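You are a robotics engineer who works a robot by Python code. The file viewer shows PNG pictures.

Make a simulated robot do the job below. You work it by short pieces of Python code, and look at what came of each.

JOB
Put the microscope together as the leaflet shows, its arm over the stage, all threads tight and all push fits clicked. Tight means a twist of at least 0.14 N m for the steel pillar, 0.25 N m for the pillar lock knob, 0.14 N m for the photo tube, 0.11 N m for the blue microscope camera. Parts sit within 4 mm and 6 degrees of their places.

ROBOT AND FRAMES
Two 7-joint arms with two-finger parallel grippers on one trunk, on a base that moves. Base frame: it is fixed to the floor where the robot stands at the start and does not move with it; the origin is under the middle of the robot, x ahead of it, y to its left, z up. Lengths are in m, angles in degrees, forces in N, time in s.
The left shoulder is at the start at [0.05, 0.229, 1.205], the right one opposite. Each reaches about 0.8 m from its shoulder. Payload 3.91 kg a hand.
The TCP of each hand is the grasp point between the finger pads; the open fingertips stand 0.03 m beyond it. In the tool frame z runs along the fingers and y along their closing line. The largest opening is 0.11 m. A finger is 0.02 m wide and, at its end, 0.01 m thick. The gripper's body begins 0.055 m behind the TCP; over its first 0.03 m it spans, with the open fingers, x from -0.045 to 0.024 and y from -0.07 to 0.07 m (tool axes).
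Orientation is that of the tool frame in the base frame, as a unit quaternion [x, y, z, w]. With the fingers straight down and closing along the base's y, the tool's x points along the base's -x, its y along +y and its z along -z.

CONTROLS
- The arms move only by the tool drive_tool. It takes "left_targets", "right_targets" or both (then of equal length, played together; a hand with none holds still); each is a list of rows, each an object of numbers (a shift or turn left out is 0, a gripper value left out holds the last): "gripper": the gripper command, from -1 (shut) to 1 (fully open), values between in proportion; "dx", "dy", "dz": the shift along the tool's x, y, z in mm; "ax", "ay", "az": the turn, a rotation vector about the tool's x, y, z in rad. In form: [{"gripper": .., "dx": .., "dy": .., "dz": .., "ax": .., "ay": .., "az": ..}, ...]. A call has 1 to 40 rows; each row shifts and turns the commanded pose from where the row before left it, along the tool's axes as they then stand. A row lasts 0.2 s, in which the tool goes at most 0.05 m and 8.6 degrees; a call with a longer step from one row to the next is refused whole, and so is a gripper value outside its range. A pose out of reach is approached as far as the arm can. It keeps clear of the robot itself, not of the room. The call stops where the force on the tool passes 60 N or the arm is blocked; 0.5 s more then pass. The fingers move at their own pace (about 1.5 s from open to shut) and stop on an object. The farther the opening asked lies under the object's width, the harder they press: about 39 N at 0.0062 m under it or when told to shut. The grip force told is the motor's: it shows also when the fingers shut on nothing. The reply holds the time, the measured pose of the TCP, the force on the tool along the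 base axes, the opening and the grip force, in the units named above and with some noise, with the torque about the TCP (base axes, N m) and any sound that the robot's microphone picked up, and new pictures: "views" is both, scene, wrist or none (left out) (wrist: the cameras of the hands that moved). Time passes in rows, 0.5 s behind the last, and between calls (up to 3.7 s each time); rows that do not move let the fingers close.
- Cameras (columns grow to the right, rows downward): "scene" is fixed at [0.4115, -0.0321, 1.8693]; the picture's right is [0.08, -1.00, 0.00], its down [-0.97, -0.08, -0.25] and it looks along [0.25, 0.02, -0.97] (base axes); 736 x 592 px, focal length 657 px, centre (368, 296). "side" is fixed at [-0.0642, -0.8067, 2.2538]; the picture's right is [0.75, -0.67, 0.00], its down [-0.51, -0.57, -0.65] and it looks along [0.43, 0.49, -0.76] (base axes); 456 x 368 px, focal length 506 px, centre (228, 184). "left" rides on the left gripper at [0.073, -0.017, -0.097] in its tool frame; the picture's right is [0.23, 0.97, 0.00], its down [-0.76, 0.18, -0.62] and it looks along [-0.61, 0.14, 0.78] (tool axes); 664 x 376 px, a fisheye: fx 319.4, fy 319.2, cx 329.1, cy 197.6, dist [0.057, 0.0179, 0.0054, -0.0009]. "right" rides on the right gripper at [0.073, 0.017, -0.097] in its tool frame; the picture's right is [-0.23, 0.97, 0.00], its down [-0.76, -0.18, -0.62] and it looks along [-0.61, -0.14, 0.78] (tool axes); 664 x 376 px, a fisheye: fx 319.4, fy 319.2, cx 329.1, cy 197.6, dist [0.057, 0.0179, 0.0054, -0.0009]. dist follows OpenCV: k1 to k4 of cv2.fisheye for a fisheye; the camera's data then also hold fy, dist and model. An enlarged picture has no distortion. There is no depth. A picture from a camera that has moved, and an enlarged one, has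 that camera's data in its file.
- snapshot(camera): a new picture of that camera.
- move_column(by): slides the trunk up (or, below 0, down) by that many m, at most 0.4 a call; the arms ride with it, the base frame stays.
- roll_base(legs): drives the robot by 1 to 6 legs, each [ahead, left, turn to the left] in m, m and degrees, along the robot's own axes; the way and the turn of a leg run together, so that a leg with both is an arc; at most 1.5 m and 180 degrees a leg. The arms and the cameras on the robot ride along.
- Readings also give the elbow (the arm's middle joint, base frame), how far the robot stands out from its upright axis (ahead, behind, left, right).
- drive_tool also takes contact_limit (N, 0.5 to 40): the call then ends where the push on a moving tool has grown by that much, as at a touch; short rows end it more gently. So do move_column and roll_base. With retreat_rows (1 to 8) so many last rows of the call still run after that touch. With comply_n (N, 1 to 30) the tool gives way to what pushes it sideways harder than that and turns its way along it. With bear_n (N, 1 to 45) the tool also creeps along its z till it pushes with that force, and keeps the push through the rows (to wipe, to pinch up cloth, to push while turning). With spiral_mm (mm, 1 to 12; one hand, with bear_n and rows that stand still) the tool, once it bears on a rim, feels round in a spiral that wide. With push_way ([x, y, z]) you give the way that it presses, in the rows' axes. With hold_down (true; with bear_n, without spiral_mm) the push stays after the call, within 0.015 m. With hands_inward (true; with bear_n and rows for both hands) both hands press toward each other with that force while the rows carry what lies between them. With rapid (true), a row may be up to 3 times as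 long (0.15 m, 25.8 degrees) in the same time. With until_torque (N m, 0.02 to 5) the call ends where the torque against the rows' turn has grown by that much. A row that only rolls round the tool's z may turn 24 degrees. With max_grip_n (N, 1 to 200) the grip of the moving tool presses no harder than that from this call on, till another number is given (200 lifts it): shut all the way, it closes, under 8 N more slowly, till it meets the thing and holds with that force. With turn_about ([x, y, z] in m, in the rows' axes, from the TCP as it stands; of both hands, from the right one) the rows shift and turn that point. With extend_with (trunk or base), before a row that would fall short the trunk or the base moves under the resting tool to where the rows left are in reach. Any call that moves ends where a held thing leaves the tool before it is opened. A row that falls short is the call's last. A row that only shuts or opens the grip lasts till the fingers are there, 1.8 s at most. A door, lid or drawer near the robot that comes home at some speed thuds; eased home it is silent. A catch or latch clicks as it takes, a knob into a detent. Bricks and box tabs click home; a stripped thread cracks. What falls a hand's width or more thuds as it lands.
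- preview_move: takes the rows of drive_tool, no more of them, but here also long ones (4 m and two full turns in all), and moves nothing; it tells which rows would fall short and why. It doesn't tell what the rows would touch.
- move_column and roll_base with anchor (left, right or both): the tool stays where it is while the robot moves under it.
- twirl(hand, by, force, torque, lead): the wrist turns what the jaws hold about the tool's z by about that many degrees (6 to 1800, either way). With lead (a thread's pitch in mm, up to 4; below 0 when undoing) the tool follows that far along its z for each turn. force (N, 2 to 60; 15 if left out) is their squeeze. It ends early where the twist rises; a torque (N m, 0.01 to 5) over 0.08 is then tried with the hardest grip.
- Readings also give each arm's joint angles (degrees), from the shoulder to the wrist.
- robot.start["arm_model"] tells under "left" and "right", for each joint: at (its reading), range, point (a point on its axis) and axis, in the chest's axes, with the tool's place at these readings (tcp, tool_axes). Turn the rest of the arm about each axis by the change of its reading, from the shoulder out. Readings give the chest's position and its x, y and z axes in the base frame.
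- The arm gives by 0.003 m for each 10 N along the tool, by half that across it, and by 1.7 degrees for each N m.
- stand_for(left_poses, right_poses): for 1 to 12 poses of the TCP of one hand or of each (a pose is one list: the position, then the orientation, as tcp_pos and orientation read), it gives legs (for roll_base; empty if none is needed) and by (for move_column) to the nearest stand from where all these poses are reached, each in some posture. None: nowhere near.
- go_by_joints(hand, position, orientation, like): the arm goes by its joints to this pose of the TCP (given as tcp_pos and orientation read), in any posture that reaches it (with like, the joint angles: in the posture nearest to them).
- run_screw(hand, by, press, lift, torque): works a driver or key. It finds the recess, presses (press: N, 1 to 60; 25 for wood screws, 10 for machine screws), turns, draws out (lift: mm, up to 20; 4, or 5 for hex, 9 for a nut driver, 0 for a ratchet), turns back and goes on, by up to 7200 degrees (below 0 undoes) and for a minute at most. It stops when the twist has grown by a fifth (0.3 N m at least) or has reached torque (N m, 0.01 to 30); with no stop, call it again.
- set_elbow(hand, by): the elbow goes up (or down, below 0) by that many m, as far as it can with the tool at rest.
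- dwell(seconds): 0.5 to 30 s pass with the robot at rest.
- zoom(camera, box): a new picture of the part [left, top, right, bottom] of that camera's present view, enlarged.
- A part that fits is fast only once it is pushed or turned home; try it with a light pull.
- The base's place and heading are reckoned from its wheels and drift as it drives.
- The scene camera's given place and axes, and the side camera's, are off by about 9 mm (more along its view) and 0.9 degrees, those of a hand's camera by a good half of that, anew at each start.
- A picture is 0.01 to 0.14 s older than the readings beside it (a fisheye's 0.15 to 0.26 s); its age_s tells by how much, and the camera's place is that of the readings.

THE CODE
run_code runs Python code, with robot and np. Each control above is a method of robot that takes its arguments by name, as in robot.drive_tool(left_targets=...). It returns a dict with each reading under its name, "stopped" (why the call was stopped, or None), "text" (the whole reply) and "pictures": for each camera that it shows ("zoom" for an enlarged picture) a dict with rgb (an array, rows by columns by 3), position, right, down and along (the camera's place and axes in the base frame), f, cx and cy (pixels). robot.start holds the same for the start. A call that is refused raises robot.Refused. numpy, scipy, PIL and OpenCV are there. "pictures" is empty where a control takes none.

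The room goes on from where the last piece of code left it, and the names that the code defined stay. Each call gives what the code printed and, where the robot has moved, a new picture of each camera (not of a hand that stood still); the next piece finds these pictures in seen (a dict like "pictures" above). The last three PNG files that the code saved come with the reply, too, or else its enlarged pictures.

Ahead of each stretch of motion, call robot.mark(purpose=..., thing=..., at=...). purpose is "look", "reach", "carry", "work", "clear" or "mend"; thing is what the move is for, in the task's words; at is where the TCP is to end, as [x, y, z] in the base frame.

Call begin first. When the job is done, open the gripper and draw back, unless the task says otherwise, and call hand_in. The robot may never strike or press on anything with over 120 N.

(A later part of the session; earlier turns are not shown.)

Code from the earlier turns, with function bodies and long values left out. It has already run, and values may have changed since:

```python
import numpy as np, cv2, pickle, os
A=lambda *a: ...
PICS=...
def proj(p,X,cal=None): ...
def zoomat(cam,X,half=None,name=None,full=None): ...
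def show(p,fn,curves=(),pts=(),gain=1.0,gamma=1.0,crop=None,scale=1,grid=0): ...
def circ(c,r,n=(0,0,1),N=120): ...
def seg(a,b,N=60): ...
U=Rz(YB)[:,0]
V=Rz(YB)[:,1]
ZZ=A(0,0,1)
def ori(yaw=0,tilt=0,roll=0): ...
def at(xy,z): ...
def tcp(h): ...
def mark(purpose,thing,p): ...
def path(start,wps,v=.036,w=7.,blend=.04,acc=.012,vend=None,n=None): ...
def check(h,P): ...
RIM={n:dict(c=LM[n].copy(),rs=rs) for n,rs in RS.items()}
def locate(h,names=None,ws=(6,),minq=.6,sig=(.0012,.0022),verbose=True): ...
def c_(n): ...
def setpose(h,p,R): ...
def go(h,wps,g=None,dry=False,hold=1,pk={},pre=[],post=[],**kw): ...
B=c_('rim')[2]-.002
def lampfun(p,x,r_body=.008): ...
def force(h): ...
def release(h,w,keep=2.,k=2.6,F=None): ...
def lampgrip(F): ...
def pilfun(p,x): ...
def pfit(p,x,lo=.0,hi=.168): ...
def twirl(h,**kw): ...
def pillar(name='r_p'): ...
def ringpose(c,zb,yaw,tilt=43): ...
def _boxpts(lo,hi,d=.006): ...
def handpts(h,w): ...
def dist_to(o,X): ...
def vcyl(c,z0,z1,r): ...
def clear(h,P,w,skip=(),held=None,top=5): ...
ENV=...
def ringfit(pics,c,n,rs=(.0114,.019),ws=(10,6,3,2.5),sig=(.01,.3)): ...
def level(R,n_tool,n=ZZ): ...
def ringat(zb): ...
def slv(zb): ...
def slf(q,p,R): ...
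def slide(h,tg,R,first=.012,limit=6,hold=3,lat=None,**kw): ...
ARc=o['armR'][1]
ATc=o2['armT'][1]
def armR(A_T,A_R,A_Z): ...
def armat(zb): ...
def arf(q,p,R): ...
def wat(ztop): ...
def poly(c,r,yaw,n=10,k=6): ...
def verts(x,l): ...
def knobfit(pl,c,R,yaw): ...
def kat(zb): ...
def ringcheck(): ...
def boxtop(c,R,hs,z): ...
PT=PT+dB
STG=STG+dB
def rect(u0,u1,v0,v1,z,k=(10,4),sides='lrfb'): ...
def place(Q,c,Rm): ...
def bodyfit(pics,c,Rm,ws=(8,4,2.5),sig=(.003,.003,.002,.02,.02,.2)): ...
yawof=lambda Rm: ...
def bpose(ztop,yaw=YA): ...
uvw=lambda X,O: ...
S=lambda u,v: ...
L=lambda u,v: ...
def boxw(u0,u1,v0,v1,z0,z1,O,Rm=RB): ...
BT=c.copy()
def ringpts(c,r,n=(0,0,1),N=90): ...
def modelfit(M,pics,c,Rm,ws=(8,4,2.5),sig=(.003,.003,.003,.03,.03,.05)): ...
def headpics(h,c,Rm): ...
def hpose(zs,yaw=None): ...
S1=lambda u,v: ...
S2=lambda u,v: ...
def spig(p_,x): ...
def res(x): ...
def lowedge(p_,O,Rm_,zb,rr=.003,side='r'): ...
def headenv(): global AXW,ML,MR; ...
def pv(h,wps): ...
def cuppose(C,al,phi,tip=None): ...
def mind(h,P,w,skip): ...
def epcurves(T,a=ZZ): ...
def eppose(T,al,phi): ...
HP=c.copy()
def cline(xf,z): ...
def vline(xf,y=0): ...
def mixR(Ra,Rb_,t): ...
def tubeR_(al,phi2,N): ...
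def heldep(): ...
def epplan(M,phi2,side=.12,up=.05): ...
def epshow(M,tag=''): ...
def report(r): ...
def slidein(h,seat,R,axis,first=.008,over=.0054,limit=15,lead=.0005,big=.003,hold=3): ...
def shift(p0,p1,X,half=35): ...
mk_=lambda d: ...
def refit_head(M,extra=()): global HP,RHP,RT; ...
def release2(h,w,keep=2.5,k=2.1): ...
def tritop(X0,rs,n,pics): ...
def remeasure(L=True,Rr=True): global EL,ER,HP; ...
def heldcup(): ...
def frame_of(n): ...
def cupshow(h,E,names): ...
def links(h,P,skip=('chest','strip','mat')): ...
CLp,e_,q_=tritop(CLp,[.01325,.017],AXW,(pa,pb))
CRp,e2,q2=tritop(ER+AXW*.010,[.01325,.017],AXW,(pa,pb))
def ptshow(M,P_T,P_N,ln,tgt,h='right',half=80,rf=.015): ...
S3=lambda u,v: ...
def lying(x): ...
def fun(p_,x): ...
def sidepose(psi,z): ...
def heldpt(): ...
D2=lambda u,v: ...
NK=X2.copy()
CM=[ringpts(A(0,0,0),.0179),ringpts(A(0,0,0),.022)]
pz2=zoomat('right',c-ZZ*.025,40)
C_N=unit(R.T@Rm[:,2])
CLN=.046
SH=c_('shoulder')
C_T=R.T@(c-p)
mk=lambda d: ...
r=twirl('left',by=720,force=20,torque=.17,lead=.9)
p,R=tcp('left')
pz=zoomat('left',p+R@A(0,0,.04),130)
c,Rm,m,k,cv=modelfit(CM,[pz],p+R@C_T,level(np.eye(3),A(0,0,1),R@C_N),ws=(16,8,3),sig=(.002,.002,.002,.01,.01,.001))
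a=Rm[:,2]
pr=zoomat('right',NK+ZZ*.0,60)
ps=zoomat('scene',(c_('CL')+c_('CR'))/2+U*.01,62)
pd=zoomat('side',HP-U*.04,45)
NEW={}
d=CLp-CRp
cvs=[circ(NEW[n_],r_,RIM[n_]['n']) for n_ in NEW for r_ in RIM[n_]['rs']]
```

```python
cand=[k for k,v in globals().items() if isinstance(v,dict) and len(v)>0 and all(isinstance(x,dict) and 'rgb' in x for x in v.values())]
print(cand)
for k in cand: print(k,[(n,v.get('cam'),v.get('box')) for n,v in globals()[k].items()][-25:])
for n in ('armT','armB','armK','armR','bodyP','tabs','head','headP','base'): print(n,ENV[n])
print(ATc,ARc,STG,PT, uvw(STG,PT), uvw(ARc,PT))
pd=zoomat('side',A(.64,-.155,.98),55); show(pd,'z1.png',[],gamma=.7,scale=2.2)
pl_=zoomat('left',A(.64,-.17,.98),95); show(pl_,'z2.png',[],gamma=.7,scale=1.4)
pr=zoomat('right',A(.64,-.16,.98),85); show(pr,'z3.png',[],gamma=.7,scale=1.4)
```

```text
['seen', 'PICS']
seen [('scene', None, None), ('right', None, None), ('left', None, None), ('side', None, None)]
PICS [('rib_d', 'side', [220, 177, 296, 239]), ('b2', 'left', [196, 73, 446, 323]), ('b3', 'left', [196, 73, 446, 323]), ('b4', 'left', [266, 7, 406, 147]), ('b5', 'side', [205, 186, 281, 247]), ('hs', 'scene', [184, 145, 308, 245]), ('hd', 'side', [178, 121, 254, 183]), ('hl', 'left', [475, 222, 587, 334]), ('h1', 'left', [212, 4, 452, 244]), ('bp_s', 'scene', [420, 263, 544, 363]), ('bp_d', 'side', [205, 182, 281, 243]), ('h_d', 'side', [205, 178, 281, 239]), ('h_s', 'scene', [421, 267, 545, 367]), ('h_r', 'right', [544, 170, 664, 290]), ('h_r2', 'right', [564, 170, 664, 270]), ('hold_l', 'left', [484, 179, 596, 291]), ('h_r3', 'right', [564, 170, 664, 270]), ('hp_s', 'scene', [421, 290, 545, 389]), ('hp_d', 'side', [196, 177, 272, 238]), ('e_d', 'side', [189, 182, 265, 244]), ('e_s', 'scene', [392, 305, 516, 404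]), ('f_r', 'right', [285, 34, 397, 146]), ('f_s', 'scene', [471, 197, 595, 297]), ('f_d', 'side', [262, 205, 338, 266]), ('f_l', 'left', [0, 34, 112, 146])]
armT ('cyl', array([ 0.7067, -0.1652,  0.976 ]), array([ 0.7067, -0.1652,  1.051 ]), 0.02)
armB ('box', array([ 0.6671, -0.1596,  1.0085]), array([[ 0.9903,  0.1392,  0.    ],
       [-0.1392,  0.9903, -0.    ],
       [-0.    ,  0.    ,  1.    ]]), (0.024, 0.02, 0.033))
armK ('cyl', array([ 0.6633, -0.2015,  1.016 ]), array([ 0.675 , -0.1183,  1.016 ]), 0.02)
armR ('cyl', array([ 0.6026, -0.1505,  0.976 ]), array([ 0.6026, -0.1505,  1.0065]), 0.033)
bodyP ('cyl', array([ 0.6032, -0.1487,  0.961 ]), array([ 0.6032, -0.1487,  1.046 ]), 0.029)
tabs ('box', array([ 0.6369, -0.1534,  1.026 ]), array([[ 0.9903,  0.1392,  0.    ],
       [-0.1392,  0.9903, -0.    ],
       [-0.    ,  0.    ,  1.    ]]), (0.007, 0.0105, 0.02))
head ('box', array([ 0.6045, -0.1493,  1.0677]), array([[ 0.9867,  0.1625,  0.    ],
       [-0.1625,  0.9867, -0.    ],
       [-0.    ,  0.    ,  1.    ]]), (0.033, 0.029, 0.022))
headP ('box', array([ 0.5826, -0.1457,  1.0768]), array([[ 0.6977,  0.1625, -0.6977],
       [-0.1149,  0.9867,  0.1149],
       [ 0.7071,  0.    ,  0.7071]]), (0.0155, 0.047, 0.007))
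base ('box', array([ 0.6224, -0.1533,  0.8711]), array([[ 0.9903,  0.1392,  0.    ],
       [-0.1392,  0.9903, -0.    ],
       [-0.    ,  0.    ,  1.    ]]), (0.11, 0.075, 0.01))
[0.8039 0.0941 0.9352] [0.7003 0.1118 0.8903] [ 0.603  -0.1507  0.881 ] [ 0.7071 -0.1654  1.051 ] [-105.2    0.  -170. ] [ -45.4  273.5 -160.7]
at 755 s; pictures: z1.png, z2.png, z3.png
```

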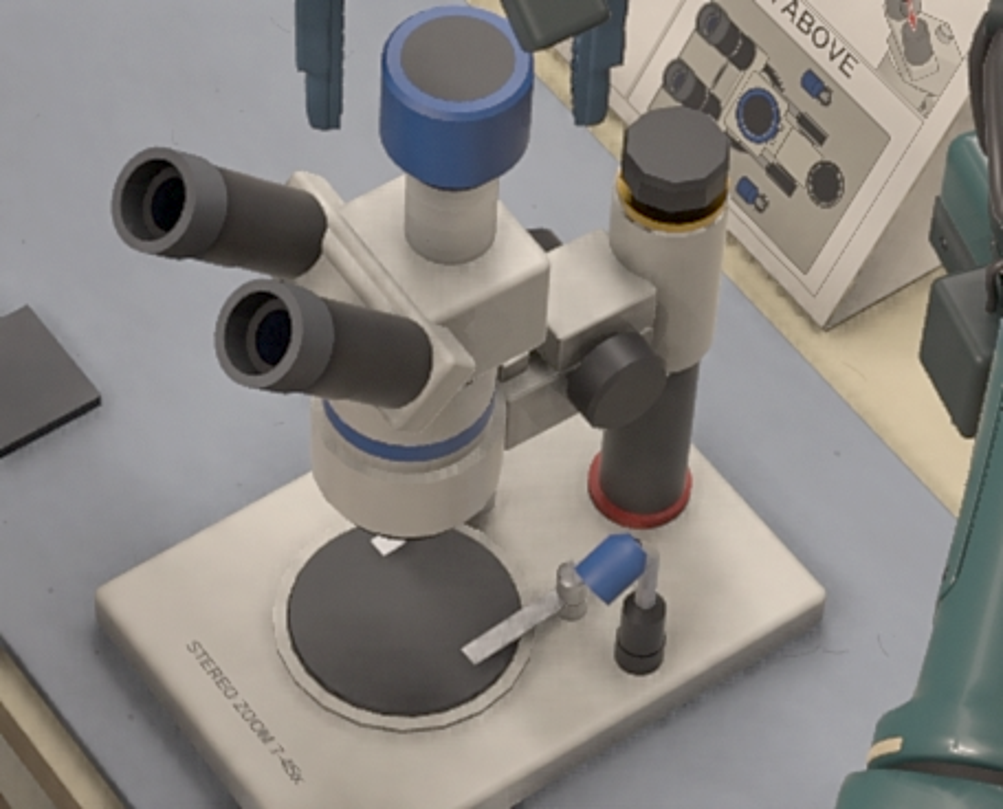

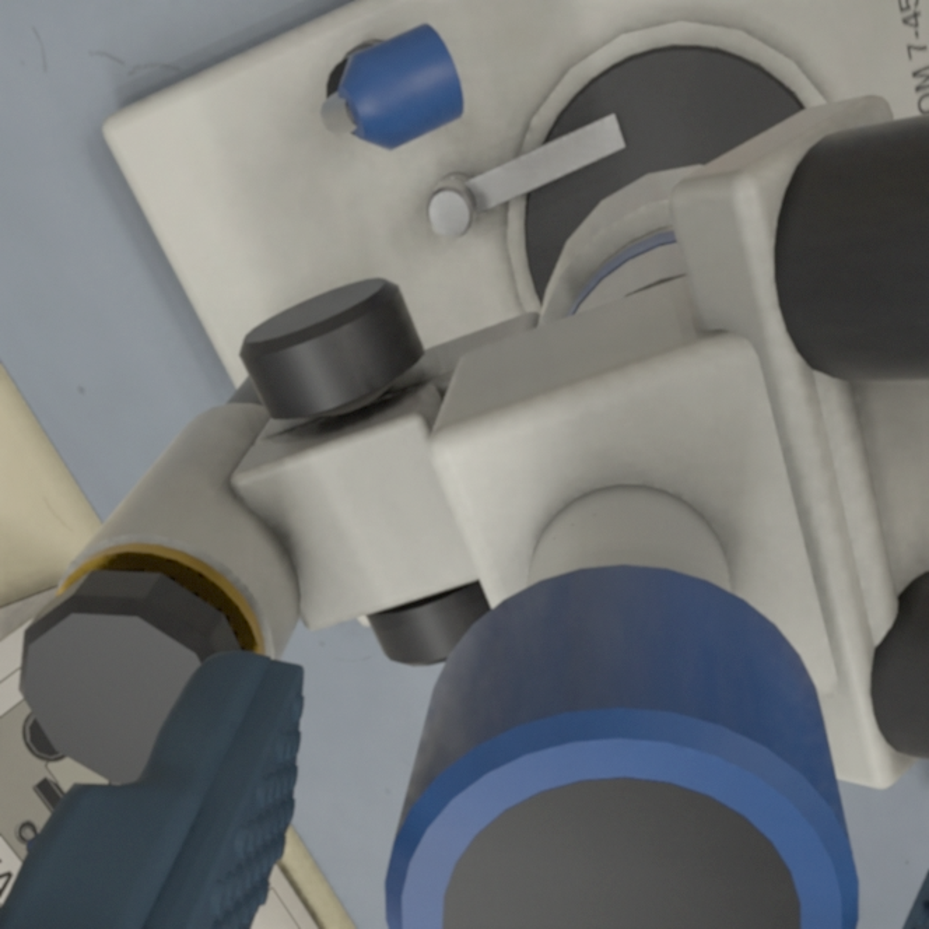

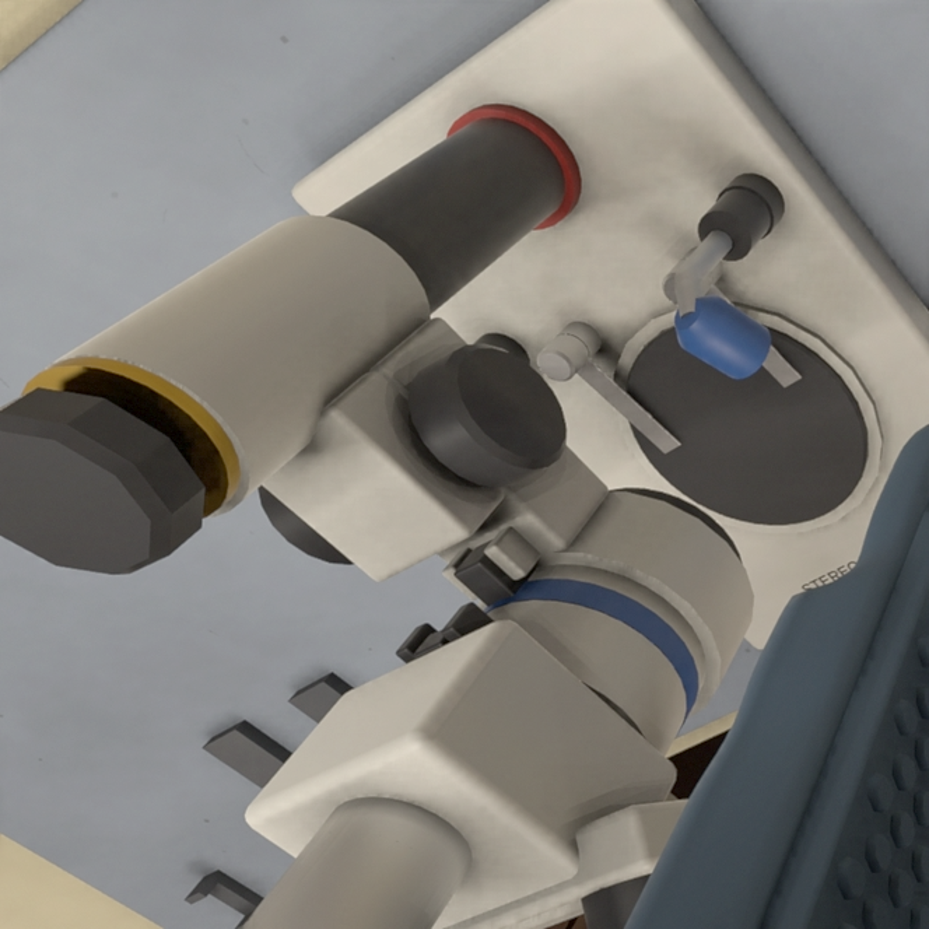

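```python
import cv2
from PIL import Image
def again(name):
    o=PICS[name]; n=robot.zoom(camera=o['cam'],box=o['box'])['pictures']['zoom']; return o,n
def shift(o,n,X,h=16):
    uv=proj(o,A(X).reshape(1,3))[0]; u,v=int(round(uv[0])),int(round(uv[1]))
    g=lambda im:cv2.GaussianBlur(cv2.cvtColor(im,cv2.COLOR_RGB2GRAY).astype(np.float32),(0,0),1)
    a,b=g(o['rgb']),g(n['rgb']); s=14
    if min(u,v)<h+s or u>a.shape[1]-h-s or v>a.shape[0]-h-s: return 'out'
    res=cv2.matchTemplate(b[v-h-s:v+h+s+1,u-h-s:u+h+s+1],a[v-h:v+h+1,u-h:u+h+1],cv2.TM_CCOEFF_NORMED)
    iy,ix=np.unravel_index(res.argmax(),res.shape)
    if min(ix,iy)==0 or max(ix,iy)==2*s: return 'edge'
    f=lambda m,c,p:.5*(m-p)/(m-2*c+p)
    d=A(ix-s+f(res[iy,ix-1],res[iy,ix],res[iy,ix+1]),iy-s+f(res[iy-1,ix],res[iy,ix],res[iy+1,ix]),0)[:2]
    J=np.array([(proj(o,(A(X)+e*.001).reshape(1,3))[0]-uv) for e in (U,V)]).T
    return np.linalg.solve(J,d).round(2),round(float(res.max()),3)
pts={'focus knob':at(PT,1.016)-U*.038-V*.042,'arm block corner':at(PT,1.041)-U*.063-V*.02,'pillar knob':at(PT,1.076)+V*.017-U*.005,'ring foot':at(BT,.976)-U*.02-V*.025,'ring top':at(BT,1.006)-U*.02-V*.025,'ring/arm':at(BT,.985)+U*.03-V*.015,'red':at(PT,.887)-U*.012-V*.014,'knobCR':c_('knobCR')}
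ims=[]
for nm in ('bp_d','h_d','hp_d'):
    o,n=again(nm); print(nm,o['rgb'].shape)
    for k,X_ in pts.items(): print('   ',k,shift(o,n,X_,h=18))
    ims.append(np.hstack([o['rgb'],n['rgb'],np.dstack([o['rgb'][...,1],n['rgb'][...,1],n['rgb'][...,1]])]))
Image.fromarray(np.vstack(ims)).save('z1.png')
```

```text
bp_d (368, 456, 3)
    focus knob (array([-8.75, -0.31]), 0.478)
    arm block corner (array([1.36, 0.33]), 0.902)
    pillar knob (array([ 0.26, -0.12]), 0.977)
    ring foot (array([0.73, 0.29]), 0.972)
    ring top (array([0.09, 1.33]), 0.981)
    ring/arm (array([-0.43,  0.74]), 0.945)
    red edge
    knobCR out
h_d (368, 456, 3)
    focus knob (array([-8.63, -0.45]), 0.459)
    arm block corner (array([-0.02,  1.16]), 0.96)
    pillar knob (array([-0.17, 10.9 ]), 0.584)
    ring foot out
    ring top (array([-0.19,  1.61]), 0.99)
    ring/arm (array([-0.24,  0.94]), 0.976)
    red edge
    knobCR out
hp_d (368, 456, 3)
    focus knob out
    arm block corner (array([-0.73,  1.18]), 0.983)
    pillar knob out
    ring foot out
    ring top (array([0.02, 1.69]), 0.994)
    ring/arm (array([-0.53,  1.39]), 0.975)
    red out
    knobCR out
at 755 s; pictures: z1.png
```

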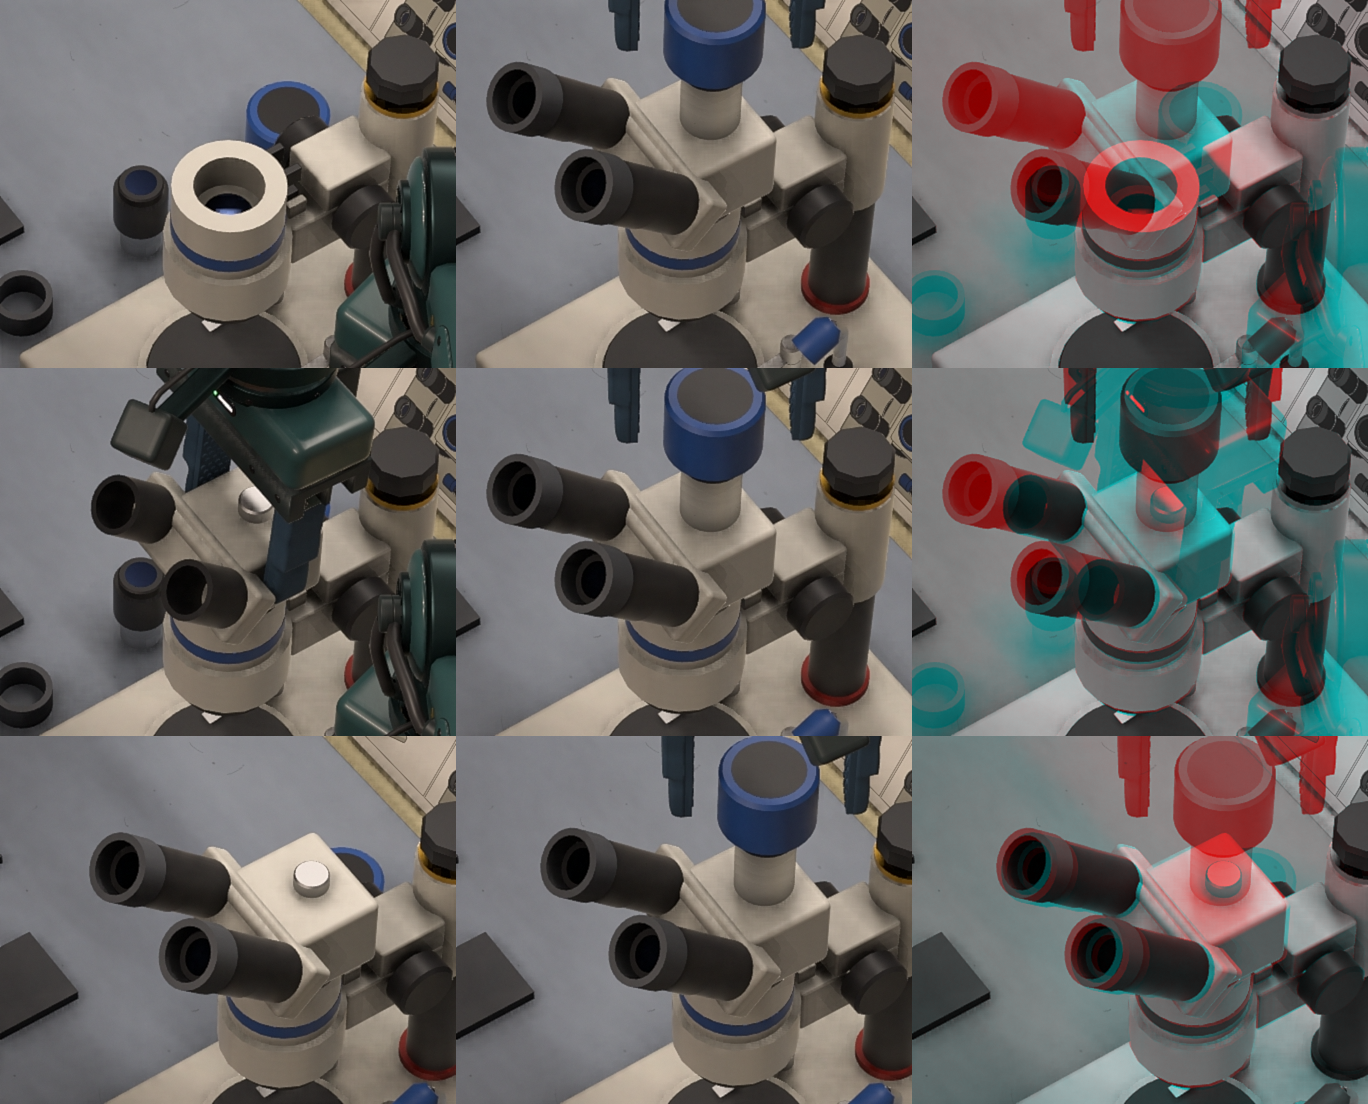

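```python
pdA=zoomat('side',A(.62,-.16,.90),38); pdB=zoomat('side',A(.69,-.19,.90),38); psA=zoomat('scene',A(.585,-.15,.885),62); psB=zoomat('scene',A(.67,-.12,.89),62); psC=zoomat('scene',A(.53,-.15,.88),75)
for n_,pp in (('plate',(psA,pdA)),('rim',(psA,pdA)),('red',(pdB,)),('knobCR',(pdB,)),('knobCL',(psB,))):
    for p_ in pp:
        M_=[ringpts(A(0,0,0),r_) for r_ in RIM[n_]['rs']]
        c,Rm,m,k,cv=modelfit(M_,[p_],c_(n_),np.eye(3),ws=(8,4,2.5),sig=(.003,.003,.00002,.0001,.0001,.0001)); print(n_,p_['cam'],uvw(c,c_(n_)),m,k)
cvs=[circ(c_(n_),r_) for n_ in ('plate','rim','red','knobCR','knobCL','sockLR','sockLL') for r_ in RIM[n_]['rs'][-1:]]+[circ(at(BT,.976),.0328),circ(at(BT,1.006),.0328)]
show(pdA,'z1.png',cvs,gamma=.7,scale=2.2); show(pdB,'z2.png',cvs,gamma=.7,scale=2.2); show(psA,'z3.png',cvs,gamma=.7,scale=1.3)
print([(n,v.get('cam'),v.get('box')) for n,v in PICS.items() if v.get('cam') in('scene','side')])
```

```text
plate scene [-1.   0.2  0. ] 0.92 76
plate side [-1.3 -1.9  0. ] 0.56 81
rim scene [ 0.5 -0.  -0. ] 0.77 128
rim side [ 0.8  0.2 -0. ] 0.28 158
red side [-2.2 -3.  -0. ] 0.3 78
knobCR side [-1.5  0.3 -0. ] 0.61 84
knobCL scene [ 0.2 -0.1 -0. ] 0.1 93
[('scene0', 'scene', None), ('side0', 'side', None), ('s_baseB', 'scene', [415, 245, 535, 341]), ('s_baseF', 'scene', [400, 315, 525, 415]), ('s_clips', 'scene', [505, 345, 625, 441]), ('s_lamps', 'scene', [505, 230, 625, 326]), ('s_plate', 'scene', [290, 285, 415, 385]), ('s_cam', 'scene', [380, 205, 505, 305]), ('s_arm', 'scene', [245, 175, 395, 295]), ('s_head', 'scene', [165, 150, 290, 250]), ('s_body', 'scene', [135, 240, 260, 340]), ('s_blocks', 'scene', [200, 295, 320, 391]), ('d_base', 'side', [222, 208, 298, 269]), ('d_clips', 'side', [245, 235, 321, 296]), ('d_plate', 'side', [190, 170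, 266, 231]), ('d_body', 'side', [155, 125, 231, 186]), ('d_head', 'side', [185, 130, 261, 191]), ('d_lamp', 'side', [272, 236, 320, 275]), ('s_lhand', 'scene', [60, 270, 290, 490]), ('d_lhand', 'side', [80, 50, 200, 170]), ('d_robot', 'side', [0, 150, 260, 368]), ('s_floor', 'scene', [180, 420, 400, 592]), ('d_floor', 'side', [0, 250, 150, 368]), ('d_seat', 'side', [204, 213, 280, 275]), ('s_c1', 'scene', [394, 258, 514, 354]), ('s_c2', 'scene', [430, 266, 550, 363]), ('d6', 'side', [272, 244, 316, 279]), ('d8', 'side', [250, 228, 288, 259]), ('s8', 'scene', [396, 262, 476, 326]), ('s_pil', 'scene', [140, 305, 290, 385]), ('s_ho', 'scene', [421, 222, 543, 320]), ('d_ho', 'side', [231, 187, 307, 248]), ('s_tmp', 'scene', [523, 320, 645, 418]), ('s_red', 'scene', [427, 240, 527, 320]), ('d_red', 'side', [243, 209, 293, 250]), ('d_s', 'side', [224, 166, 300, 227]), ('s_s', 'scene', [420, 212, 570, 332]), ('bs', 'scene', [110, 224, 234, 323]), ('bd', 'side', [133, 122, 209, 184]), ('rib_s', 'scene', [426, 233, 550, 333]), ('rib_d', 'side', [220, 177, 296, 239]), ('b5', 'side', [205, 186, 281, 247]), ('hs', 'scene', [184, 145, 308, 245]), ('hd', 'side', [178, 121, 254, 183]), ('bp_s', 'scene', [420, 263, 544, 363]), ('bp_d', 'side', [205, 182, 281, 243]), ('h_d', 'side', [205, 178, 281, 239]), ('h_s', 'scene', [421, 267, 545, 367]), ('hp_s', 'scene', [421, 290, 545, 389]), ('hp_d', 'side', [196, 177, 272, 238]), ('e_d', 'side', [189, 182, 265, 244]), ('e_s', 'scene', [392, 305, 516, 404]), ('f_s', 'scene', [471, 197, 595, 297]), ('f_d', 'side', [262, 205, 338, 266])]
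at 755 s; pictures: z1.png, z2.png, z3.png
```

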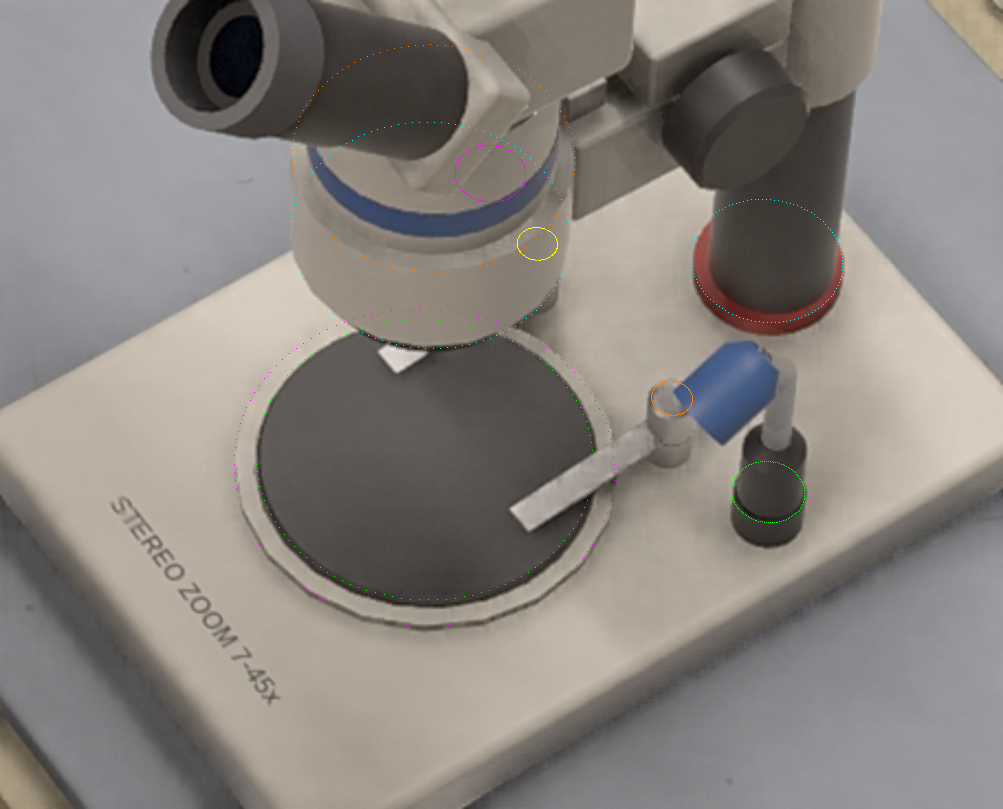

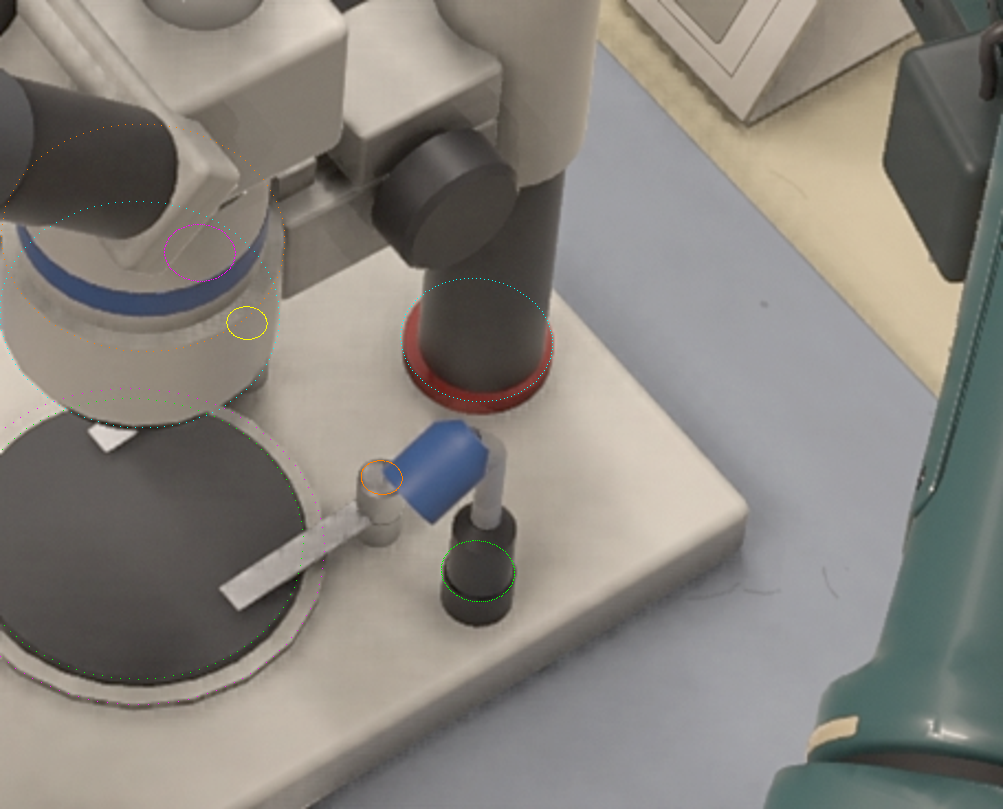

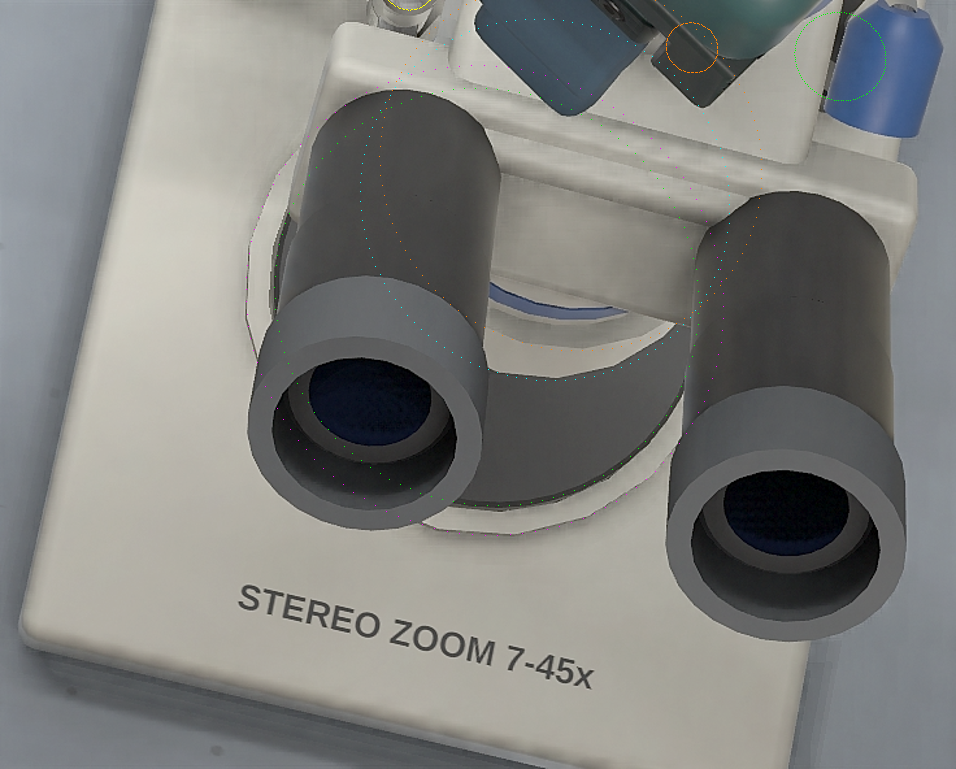

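```python
BC=A(.6224,-.1533,B)
pts={'text':BC-U*.088,'textL':BC-U*.088+V*.03,'textR':BC-U*.088-V*.03,'cornerFL':BC-U*.108+V*.073,'cornerFR':BC-U*.108-V*.073,'cornerBL':BC+U*.108+V*.073,'cornerBR':BC+U*.108-V*.073,'knobCL':c_('knobCL'),'knobCR':c_('knobCR'),'sockLR':c_('sockLR'),'rimF':STG-U*.044,'rimR':STG-V*.044-U*.01}
for nm in ('s_baseF','s_baseB','bp_s','h_s','hp_s','e_s','f_s','d_base','d_seat','bp_d','f_d'):
    o,n=again(nm); out=[]
    for k,X_ in pts.items():
        s_=shift(o,n,X_,h=24)
        if not isinstance(s_,str) and s_[1]>.85: out.append(f'{k} {s_[0]} {s_[1]}')
    print(nm,'; '.join(out))
o,n=again('bp_d'); g=lambda im:im[...,1]
Image.fromarray(np.dstack([g(o['rgb']),g(n['rgb']),g(n['rgb'])])).resize((1368,1104),Image.BICUBIC).save('z1.png')
```

```text
s_baseF text [0.38 0.18] 0.975; textL [0.44 0.18] 0.989; textR [0.3  0.17] 0.971
s_baseB 
bp_s knobCL [ 0.28 -0.03] 0.952
h_s sockLR [-0.55  1.42] 0.885
hp_s knobCL [ 0.04 -0.01] 0.946
e_s textR [0.09 0.  ] 0.987
f_s 
d_base cornerBR [ 0.14 -0.24] 0.989
d_seat text [ 0.48 -0.06] 0.852; textL [ 0.62 -0.07] 0.943; rimF [ 0.52 -0.3 ] 0.979; rimR [-0.06  0.15] 0.988
bp_d cornerBL [1.41 0.11] 0.941; knobCL [0.23 1.07] 0.951
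f_d
at 755 s; pictures: z1.png
```

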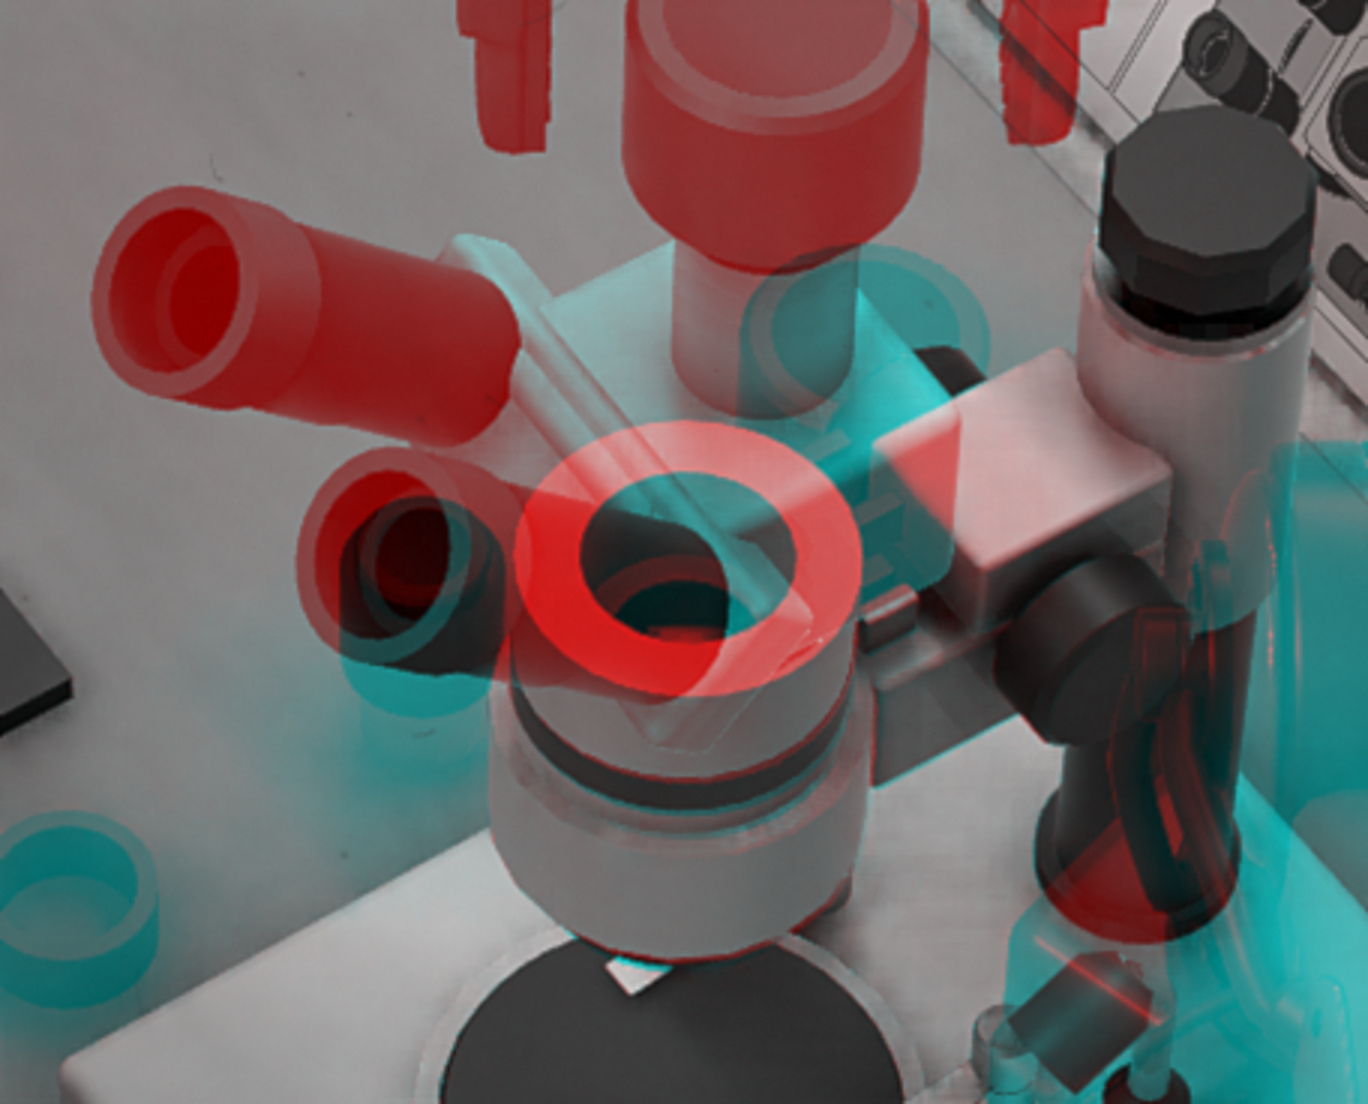

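```python
o=pz2; n=robot.zoom(camera='right',box=o['box'])['pictures']['zoom']
g=lambda im:cv2.GaussianBlur(cv2.cvtColor(im,cv2.COLOR_RGB2GRAY).astype(np.float32),(0,0),1)
a_,b_=g(o['rgb']),g(n['rgb'])
def sh2(u,v,h=16,s=10):
    res=cv2.matchTemplate(b_[v-h-s:v+h+s+1,u-h-s:u+h+s+1],a_[v-h:v+h+1,u-h:u+h+1],cv2.TM_CCOEFF_NORMED)
    iy,ix=np.unravel_index(res.argmax(),res.shape)
    if min(ix,iy)==0 or max(ix,iy)==2*s: return 'edge'
    f=lambda m,c,p:.5*(m-p)/(m-2*c+p)
    return round(float(ix-s+f(res[iy,ix-1],res[iy,ix],res[iy,ix+1])),2),round(float(iy-s+f(res[iy-1,ix],res[iy,ix],res[iy+1,ix])),2),round(float(res.max()),3)
for k,(u,v) in {'knob v1':(528,635),'knob v2':(415,758),'knob v3':(528,682),'knob v4':(385,508),'knob v5':(320,748),'knob v6':(452,690),'knob v7':(478,730),'base corner':(656,212),'block corner':(762,475),'block2':(697,530),'sleeve/arm':(690,246),'mat dot':(588,110),'mat dot2':(400,216),'focus knob':(740,745)}.items():
    try: print(k,sh2(int(u/1.2),int(v/1.2)))
    except Exception as e: print(k,'-')
Image.fromarray(np.dstack([o['rgb'][...,1],n['rgb'][...,1],n['rgb'][...,1]])).resize((1328,1328),Image.BICUBIC).save('z1.png')
```

```text
knob v1 (-0.45, 0.97, 0.877)
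knob v2 (-1.83, 0.87, 0.999)
knob v3 (-1.31, 0.71, 0.994)
knob v4 (0.19, 0.8, 0.998)
knob v5 (-0.77, 0.82, 0.999)
knob v6 (-1.11, 1.24, 0.996)
knob v7 (-1.41, 0.74, 0.998)
base corner (0.16, 1.09, 0.987)
block corner (-0.15, 0.93, 0.997)
block2 (0.81, -0.15, 0.995)
sleeve/arm (-0.8, 0.09, 0.938)
mat dot (-0.2, -0.26, 0.859)
mat dot2 (-0.75, 0.38, 0.803)
focus knob (-4.07, 0.16, 0.997)
at 755 s; pictures: z1.png
```

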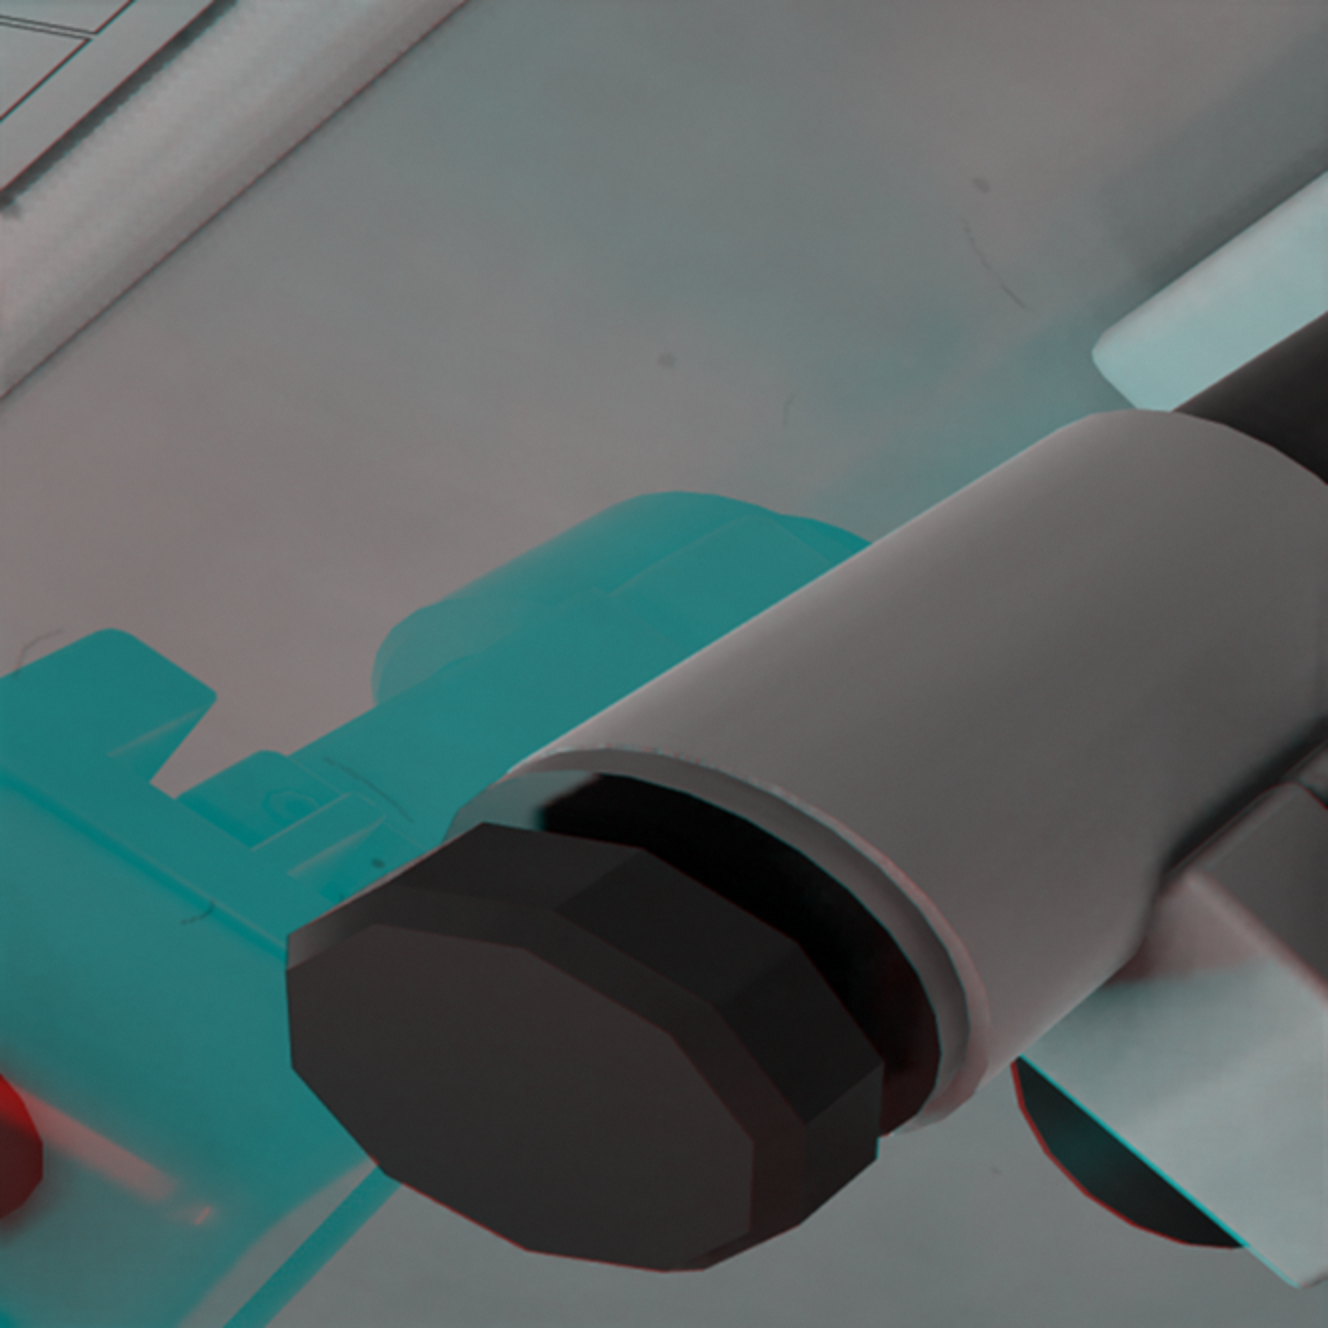

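```python
for n_ in ('CL','CR'): RIM[n_]['c']=NEW[n_].copy()
nA=RIM['CL']['n']; print(nA)
pd=zoomat('side',NK+ZZ*.02,38)
CTOP=modelfit(CM,[pd],NK+ZZ*.0378+V*.001,np.eye(3),ws=(8,4,2.5),sig=(.003,.003,.00002,.0001,.0001,.0001))[0]; print('cam top',uvw(CTOP,PT))
ENV['cam']=('cyl',CTOP-ZZ*.034,CTOP,.024)
for s_,n_ in (('L','CL'),('R','CR')):
    t_=NEW[n_]; ENV['cup'+s_]=('cyl',t_-nA*.016,t_,.017); ENV['ep'+s_]=('cyl',t_-nA*.070,t_-nA*.016,.015); ENV.pop('tube'+s_,None)
PC_=NEW['CL']-nA*.008+V*.017   # contact point on the cup's left side
p,R=tcp('left'); print('yaw now',np.degrees(np.arctan2(-R[:,0]@V,-R[:,0]@U)))
Rp=ori(90); w=.0712
print(Rp.round(2))
g=PC_+V*(.010+.003)+U*(w/2+.004)+ZZ*.019
wps=[(p+ZZ*.042,mixR(R,Rp,.1)),(at(g+V*.004,p[2]+.036),Rp),(g+V*.003+ZZ*.02,Rp),(g,Rp)]
pk=dict(v=.022,w=6,blend=.018,acc=.008)
P=path((p,R),wps,**pk); print(len(P),g,clear('left',P,w,top=7),links('left',P),check('left',P))
print(clear('left',[(g-V*.007,Rp)],w,top=7))
for p_,R_ in P: print(uvw(p_,CTOP),clear('left',[(p_,R_)],w,top=2))
show(pd,'z1.png',[circ(CTOP,.022)],gamma=.7,scale=1)
```

```text
[-0.6977  0.1149  0.7071]
cam top [-91.8   3.4 123. ]
yaw now 56.855686452515236
[[-0.14 -0.99  0.  ]
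 [-0.99  0.14  0.  ]
 [ 0.    0.   -1.  ]]
14 [ 0.5803 -0.0794  1.1457] clear: cupL 3 (finger@13), epL 5 (finger@13), cam 10 (finger@2.5), ptneck 29 (finger@0), headP 30 (finger@13), ptube 30 (finger@0), head 37 (finger@13) forearm: cam 124, cupL 149, epL 160 elbow [0.55 0.22 1.36] model: margin 22 err 0.0 elbow z>=1.36 q=[ 121.   14. -100.  100.  -61.   84.   -9.]
clear: cupL -4 (finger@0), epL -1 (finger@0), cam 23 (finger@0), headP 29 (finger@0), head 33 (finger@0), ptube 33 (finger@0), ptneck 39 (finger@0)
[-2.1 -1.3  7.1] clear: cam 11 (finger@0), ptneck 29 (finger@0)
[-2.1 -1.3 11.1] clear: cam 11 (finger@0), ptneck 31 (finger@0)
[-2.1 -1.3 22.9] clear: cam 11 (finger@0), ptneck 40 (finger@0)
[-2.8 -0.2 40.5] clear: cam 14 (finger@0), cupL 54 (finger@0)
[-8.2  8.3 48.2] clear: cam 18 (finger@0), cupL 55 (finger@0)
[-16.8  22.   47.1] clear: cam 17 (finger@0), cupL 49 (finger@0)
[-25.5  35.9  45.9] clear: cam 16 (finger@0), cupL 46 (finger@0)
[-34.2  49.7  44.7] clear: cam 18 (finger@0), cupL 45 (finger@0)
[-42.3  62.5  42. ] clear: cam 29 (finger@0), cupL 45 (finger@0)
[-45.7  67.7  28.3] clear: cupL 33 (finger@0), cam 34 (finger@0)
[-45.8  67.3   6.7] clear: cupL 15 (finger@0), epL 27 (finger@0)
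[-45.8  66.1 -12.7] clear: cupL 5 (finger@0), epL 12 (finger@0)
[-45.8  64.7 -24.4] clear: cupL 4 (finger@0), epL 6 (finger@0)
[-45.8  64.1 -28.3] clear: cupL 3 (finger@0), epL 5 (finger@0)
at 755 s; pictures: z1.png
```

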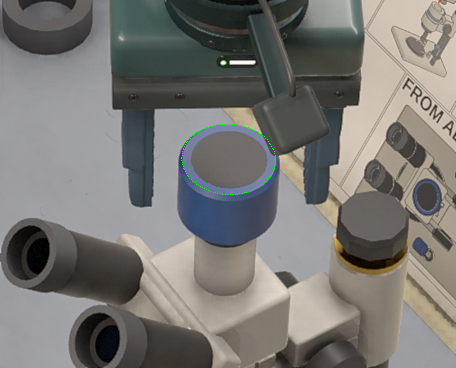

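```python
p,R=tcp('left')
pz=zoomat('left',p+R@A(0,0,.04),130)
c,Rm,m,k,cv=modelfit(CM,[pz],p+R@A(-.0007,0,.0083),np.eye(3),ws=(16,8,3),sig=(.002,.002,.002,.01,.01,.001))
setpose('left',p+(CTOP-c),R); p,R=tcp('left'); print(uvw(p,CTOP))
g=PC_+V*(.010+.004)+U*(w/2+.004)+ZZ*.019
wps=[(p+ZZ*.042,mixR(R,Rp,.1)),(at(g+V*.004,p[2]+.036),Rp),(g+V*.003+ZZ*.02,Rp),(g,Rp)]
P=path((p,R),wps,**pk); print(len(P),clear('left',P,w,top=4))
mark('mend','head',g)
r=go('left',wps,hold=4,pk=pk); report(r)
_=locate('left',['CR','CL'],ws=(10,5))
p,R=tcp('left'); print('off plan',uvw(p,g),R[:,2])
def fing(p,R):
    y0,y1=-(w/2),-(w/2+.01); s=1 if (R[:,1]@U)>0 else -1
    Q=[(x,s*y,z) for x,y,z in[(.01,y0,0),(.01,y0,.03),(.01,y1,.03),(.01,y1,0)]]
    Q=[p+R@A(*q) for q in Q]; return np.concatenate([seg(Q[i],Q[i+1],30) for i in range(3)])
cvs=[fing(p,R)]+[circ(c_(n_),.017,nA) for n_ in('CL','CR')]+[circ(c_('CL')-nA*.016,.017,nA)]
pz=zoomat('left',PC_,70); show(pz,'z1.png',cvs,gamma=.7,scale=1.3)
ps=zoomat('scene',PC_-V*.04,62); show(ps,'z2.png',cvs,gamma=.7,scale=1.2)
pd=zoomat('side',PC_-V*.04,38); show(pd,'z3.png',cvs,gamma=.7,scale=2)
```

```text
[-0.6 -0.6  8.2]
14 clear: cupL 4 (finger@13), epL 6 (finger@13), cam 11 (finger@2.5), headP 30 (finger@13)
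t=758.8 left p=[ 0.58   -0.0787  1.1459] raw-p=[-1.5 -1.2  0.8] rd-p=[-0.2 -0.3  0.1] z=[ 0.003 -0.001 -1.   ] F=[0.2, -1.5, 0.1] T=[-0.02, 0.01, -0.01] open=0.0712 grip=0.1 q=[114, 15, -92, 100, -67, 90, -6] {'mean force': [-0.23, -0.09, -0.04]}
{'stopped': None, 'time_s': 758.8, 'stops so far': 1}
located left by ['CL'] res mm [0.03] tcp [ 0.5803 -0.079   1.1465] shift [ 1.8  1.  -0.1] rot [ 0.01 -0.02 -0.02]
off plan [ 0.  -0.6  0.8] [ 0.0045 -0.0005 -1.    ]
at 759 s; pictures: scene, left, side, z1.png, z2.png, z3.png
```

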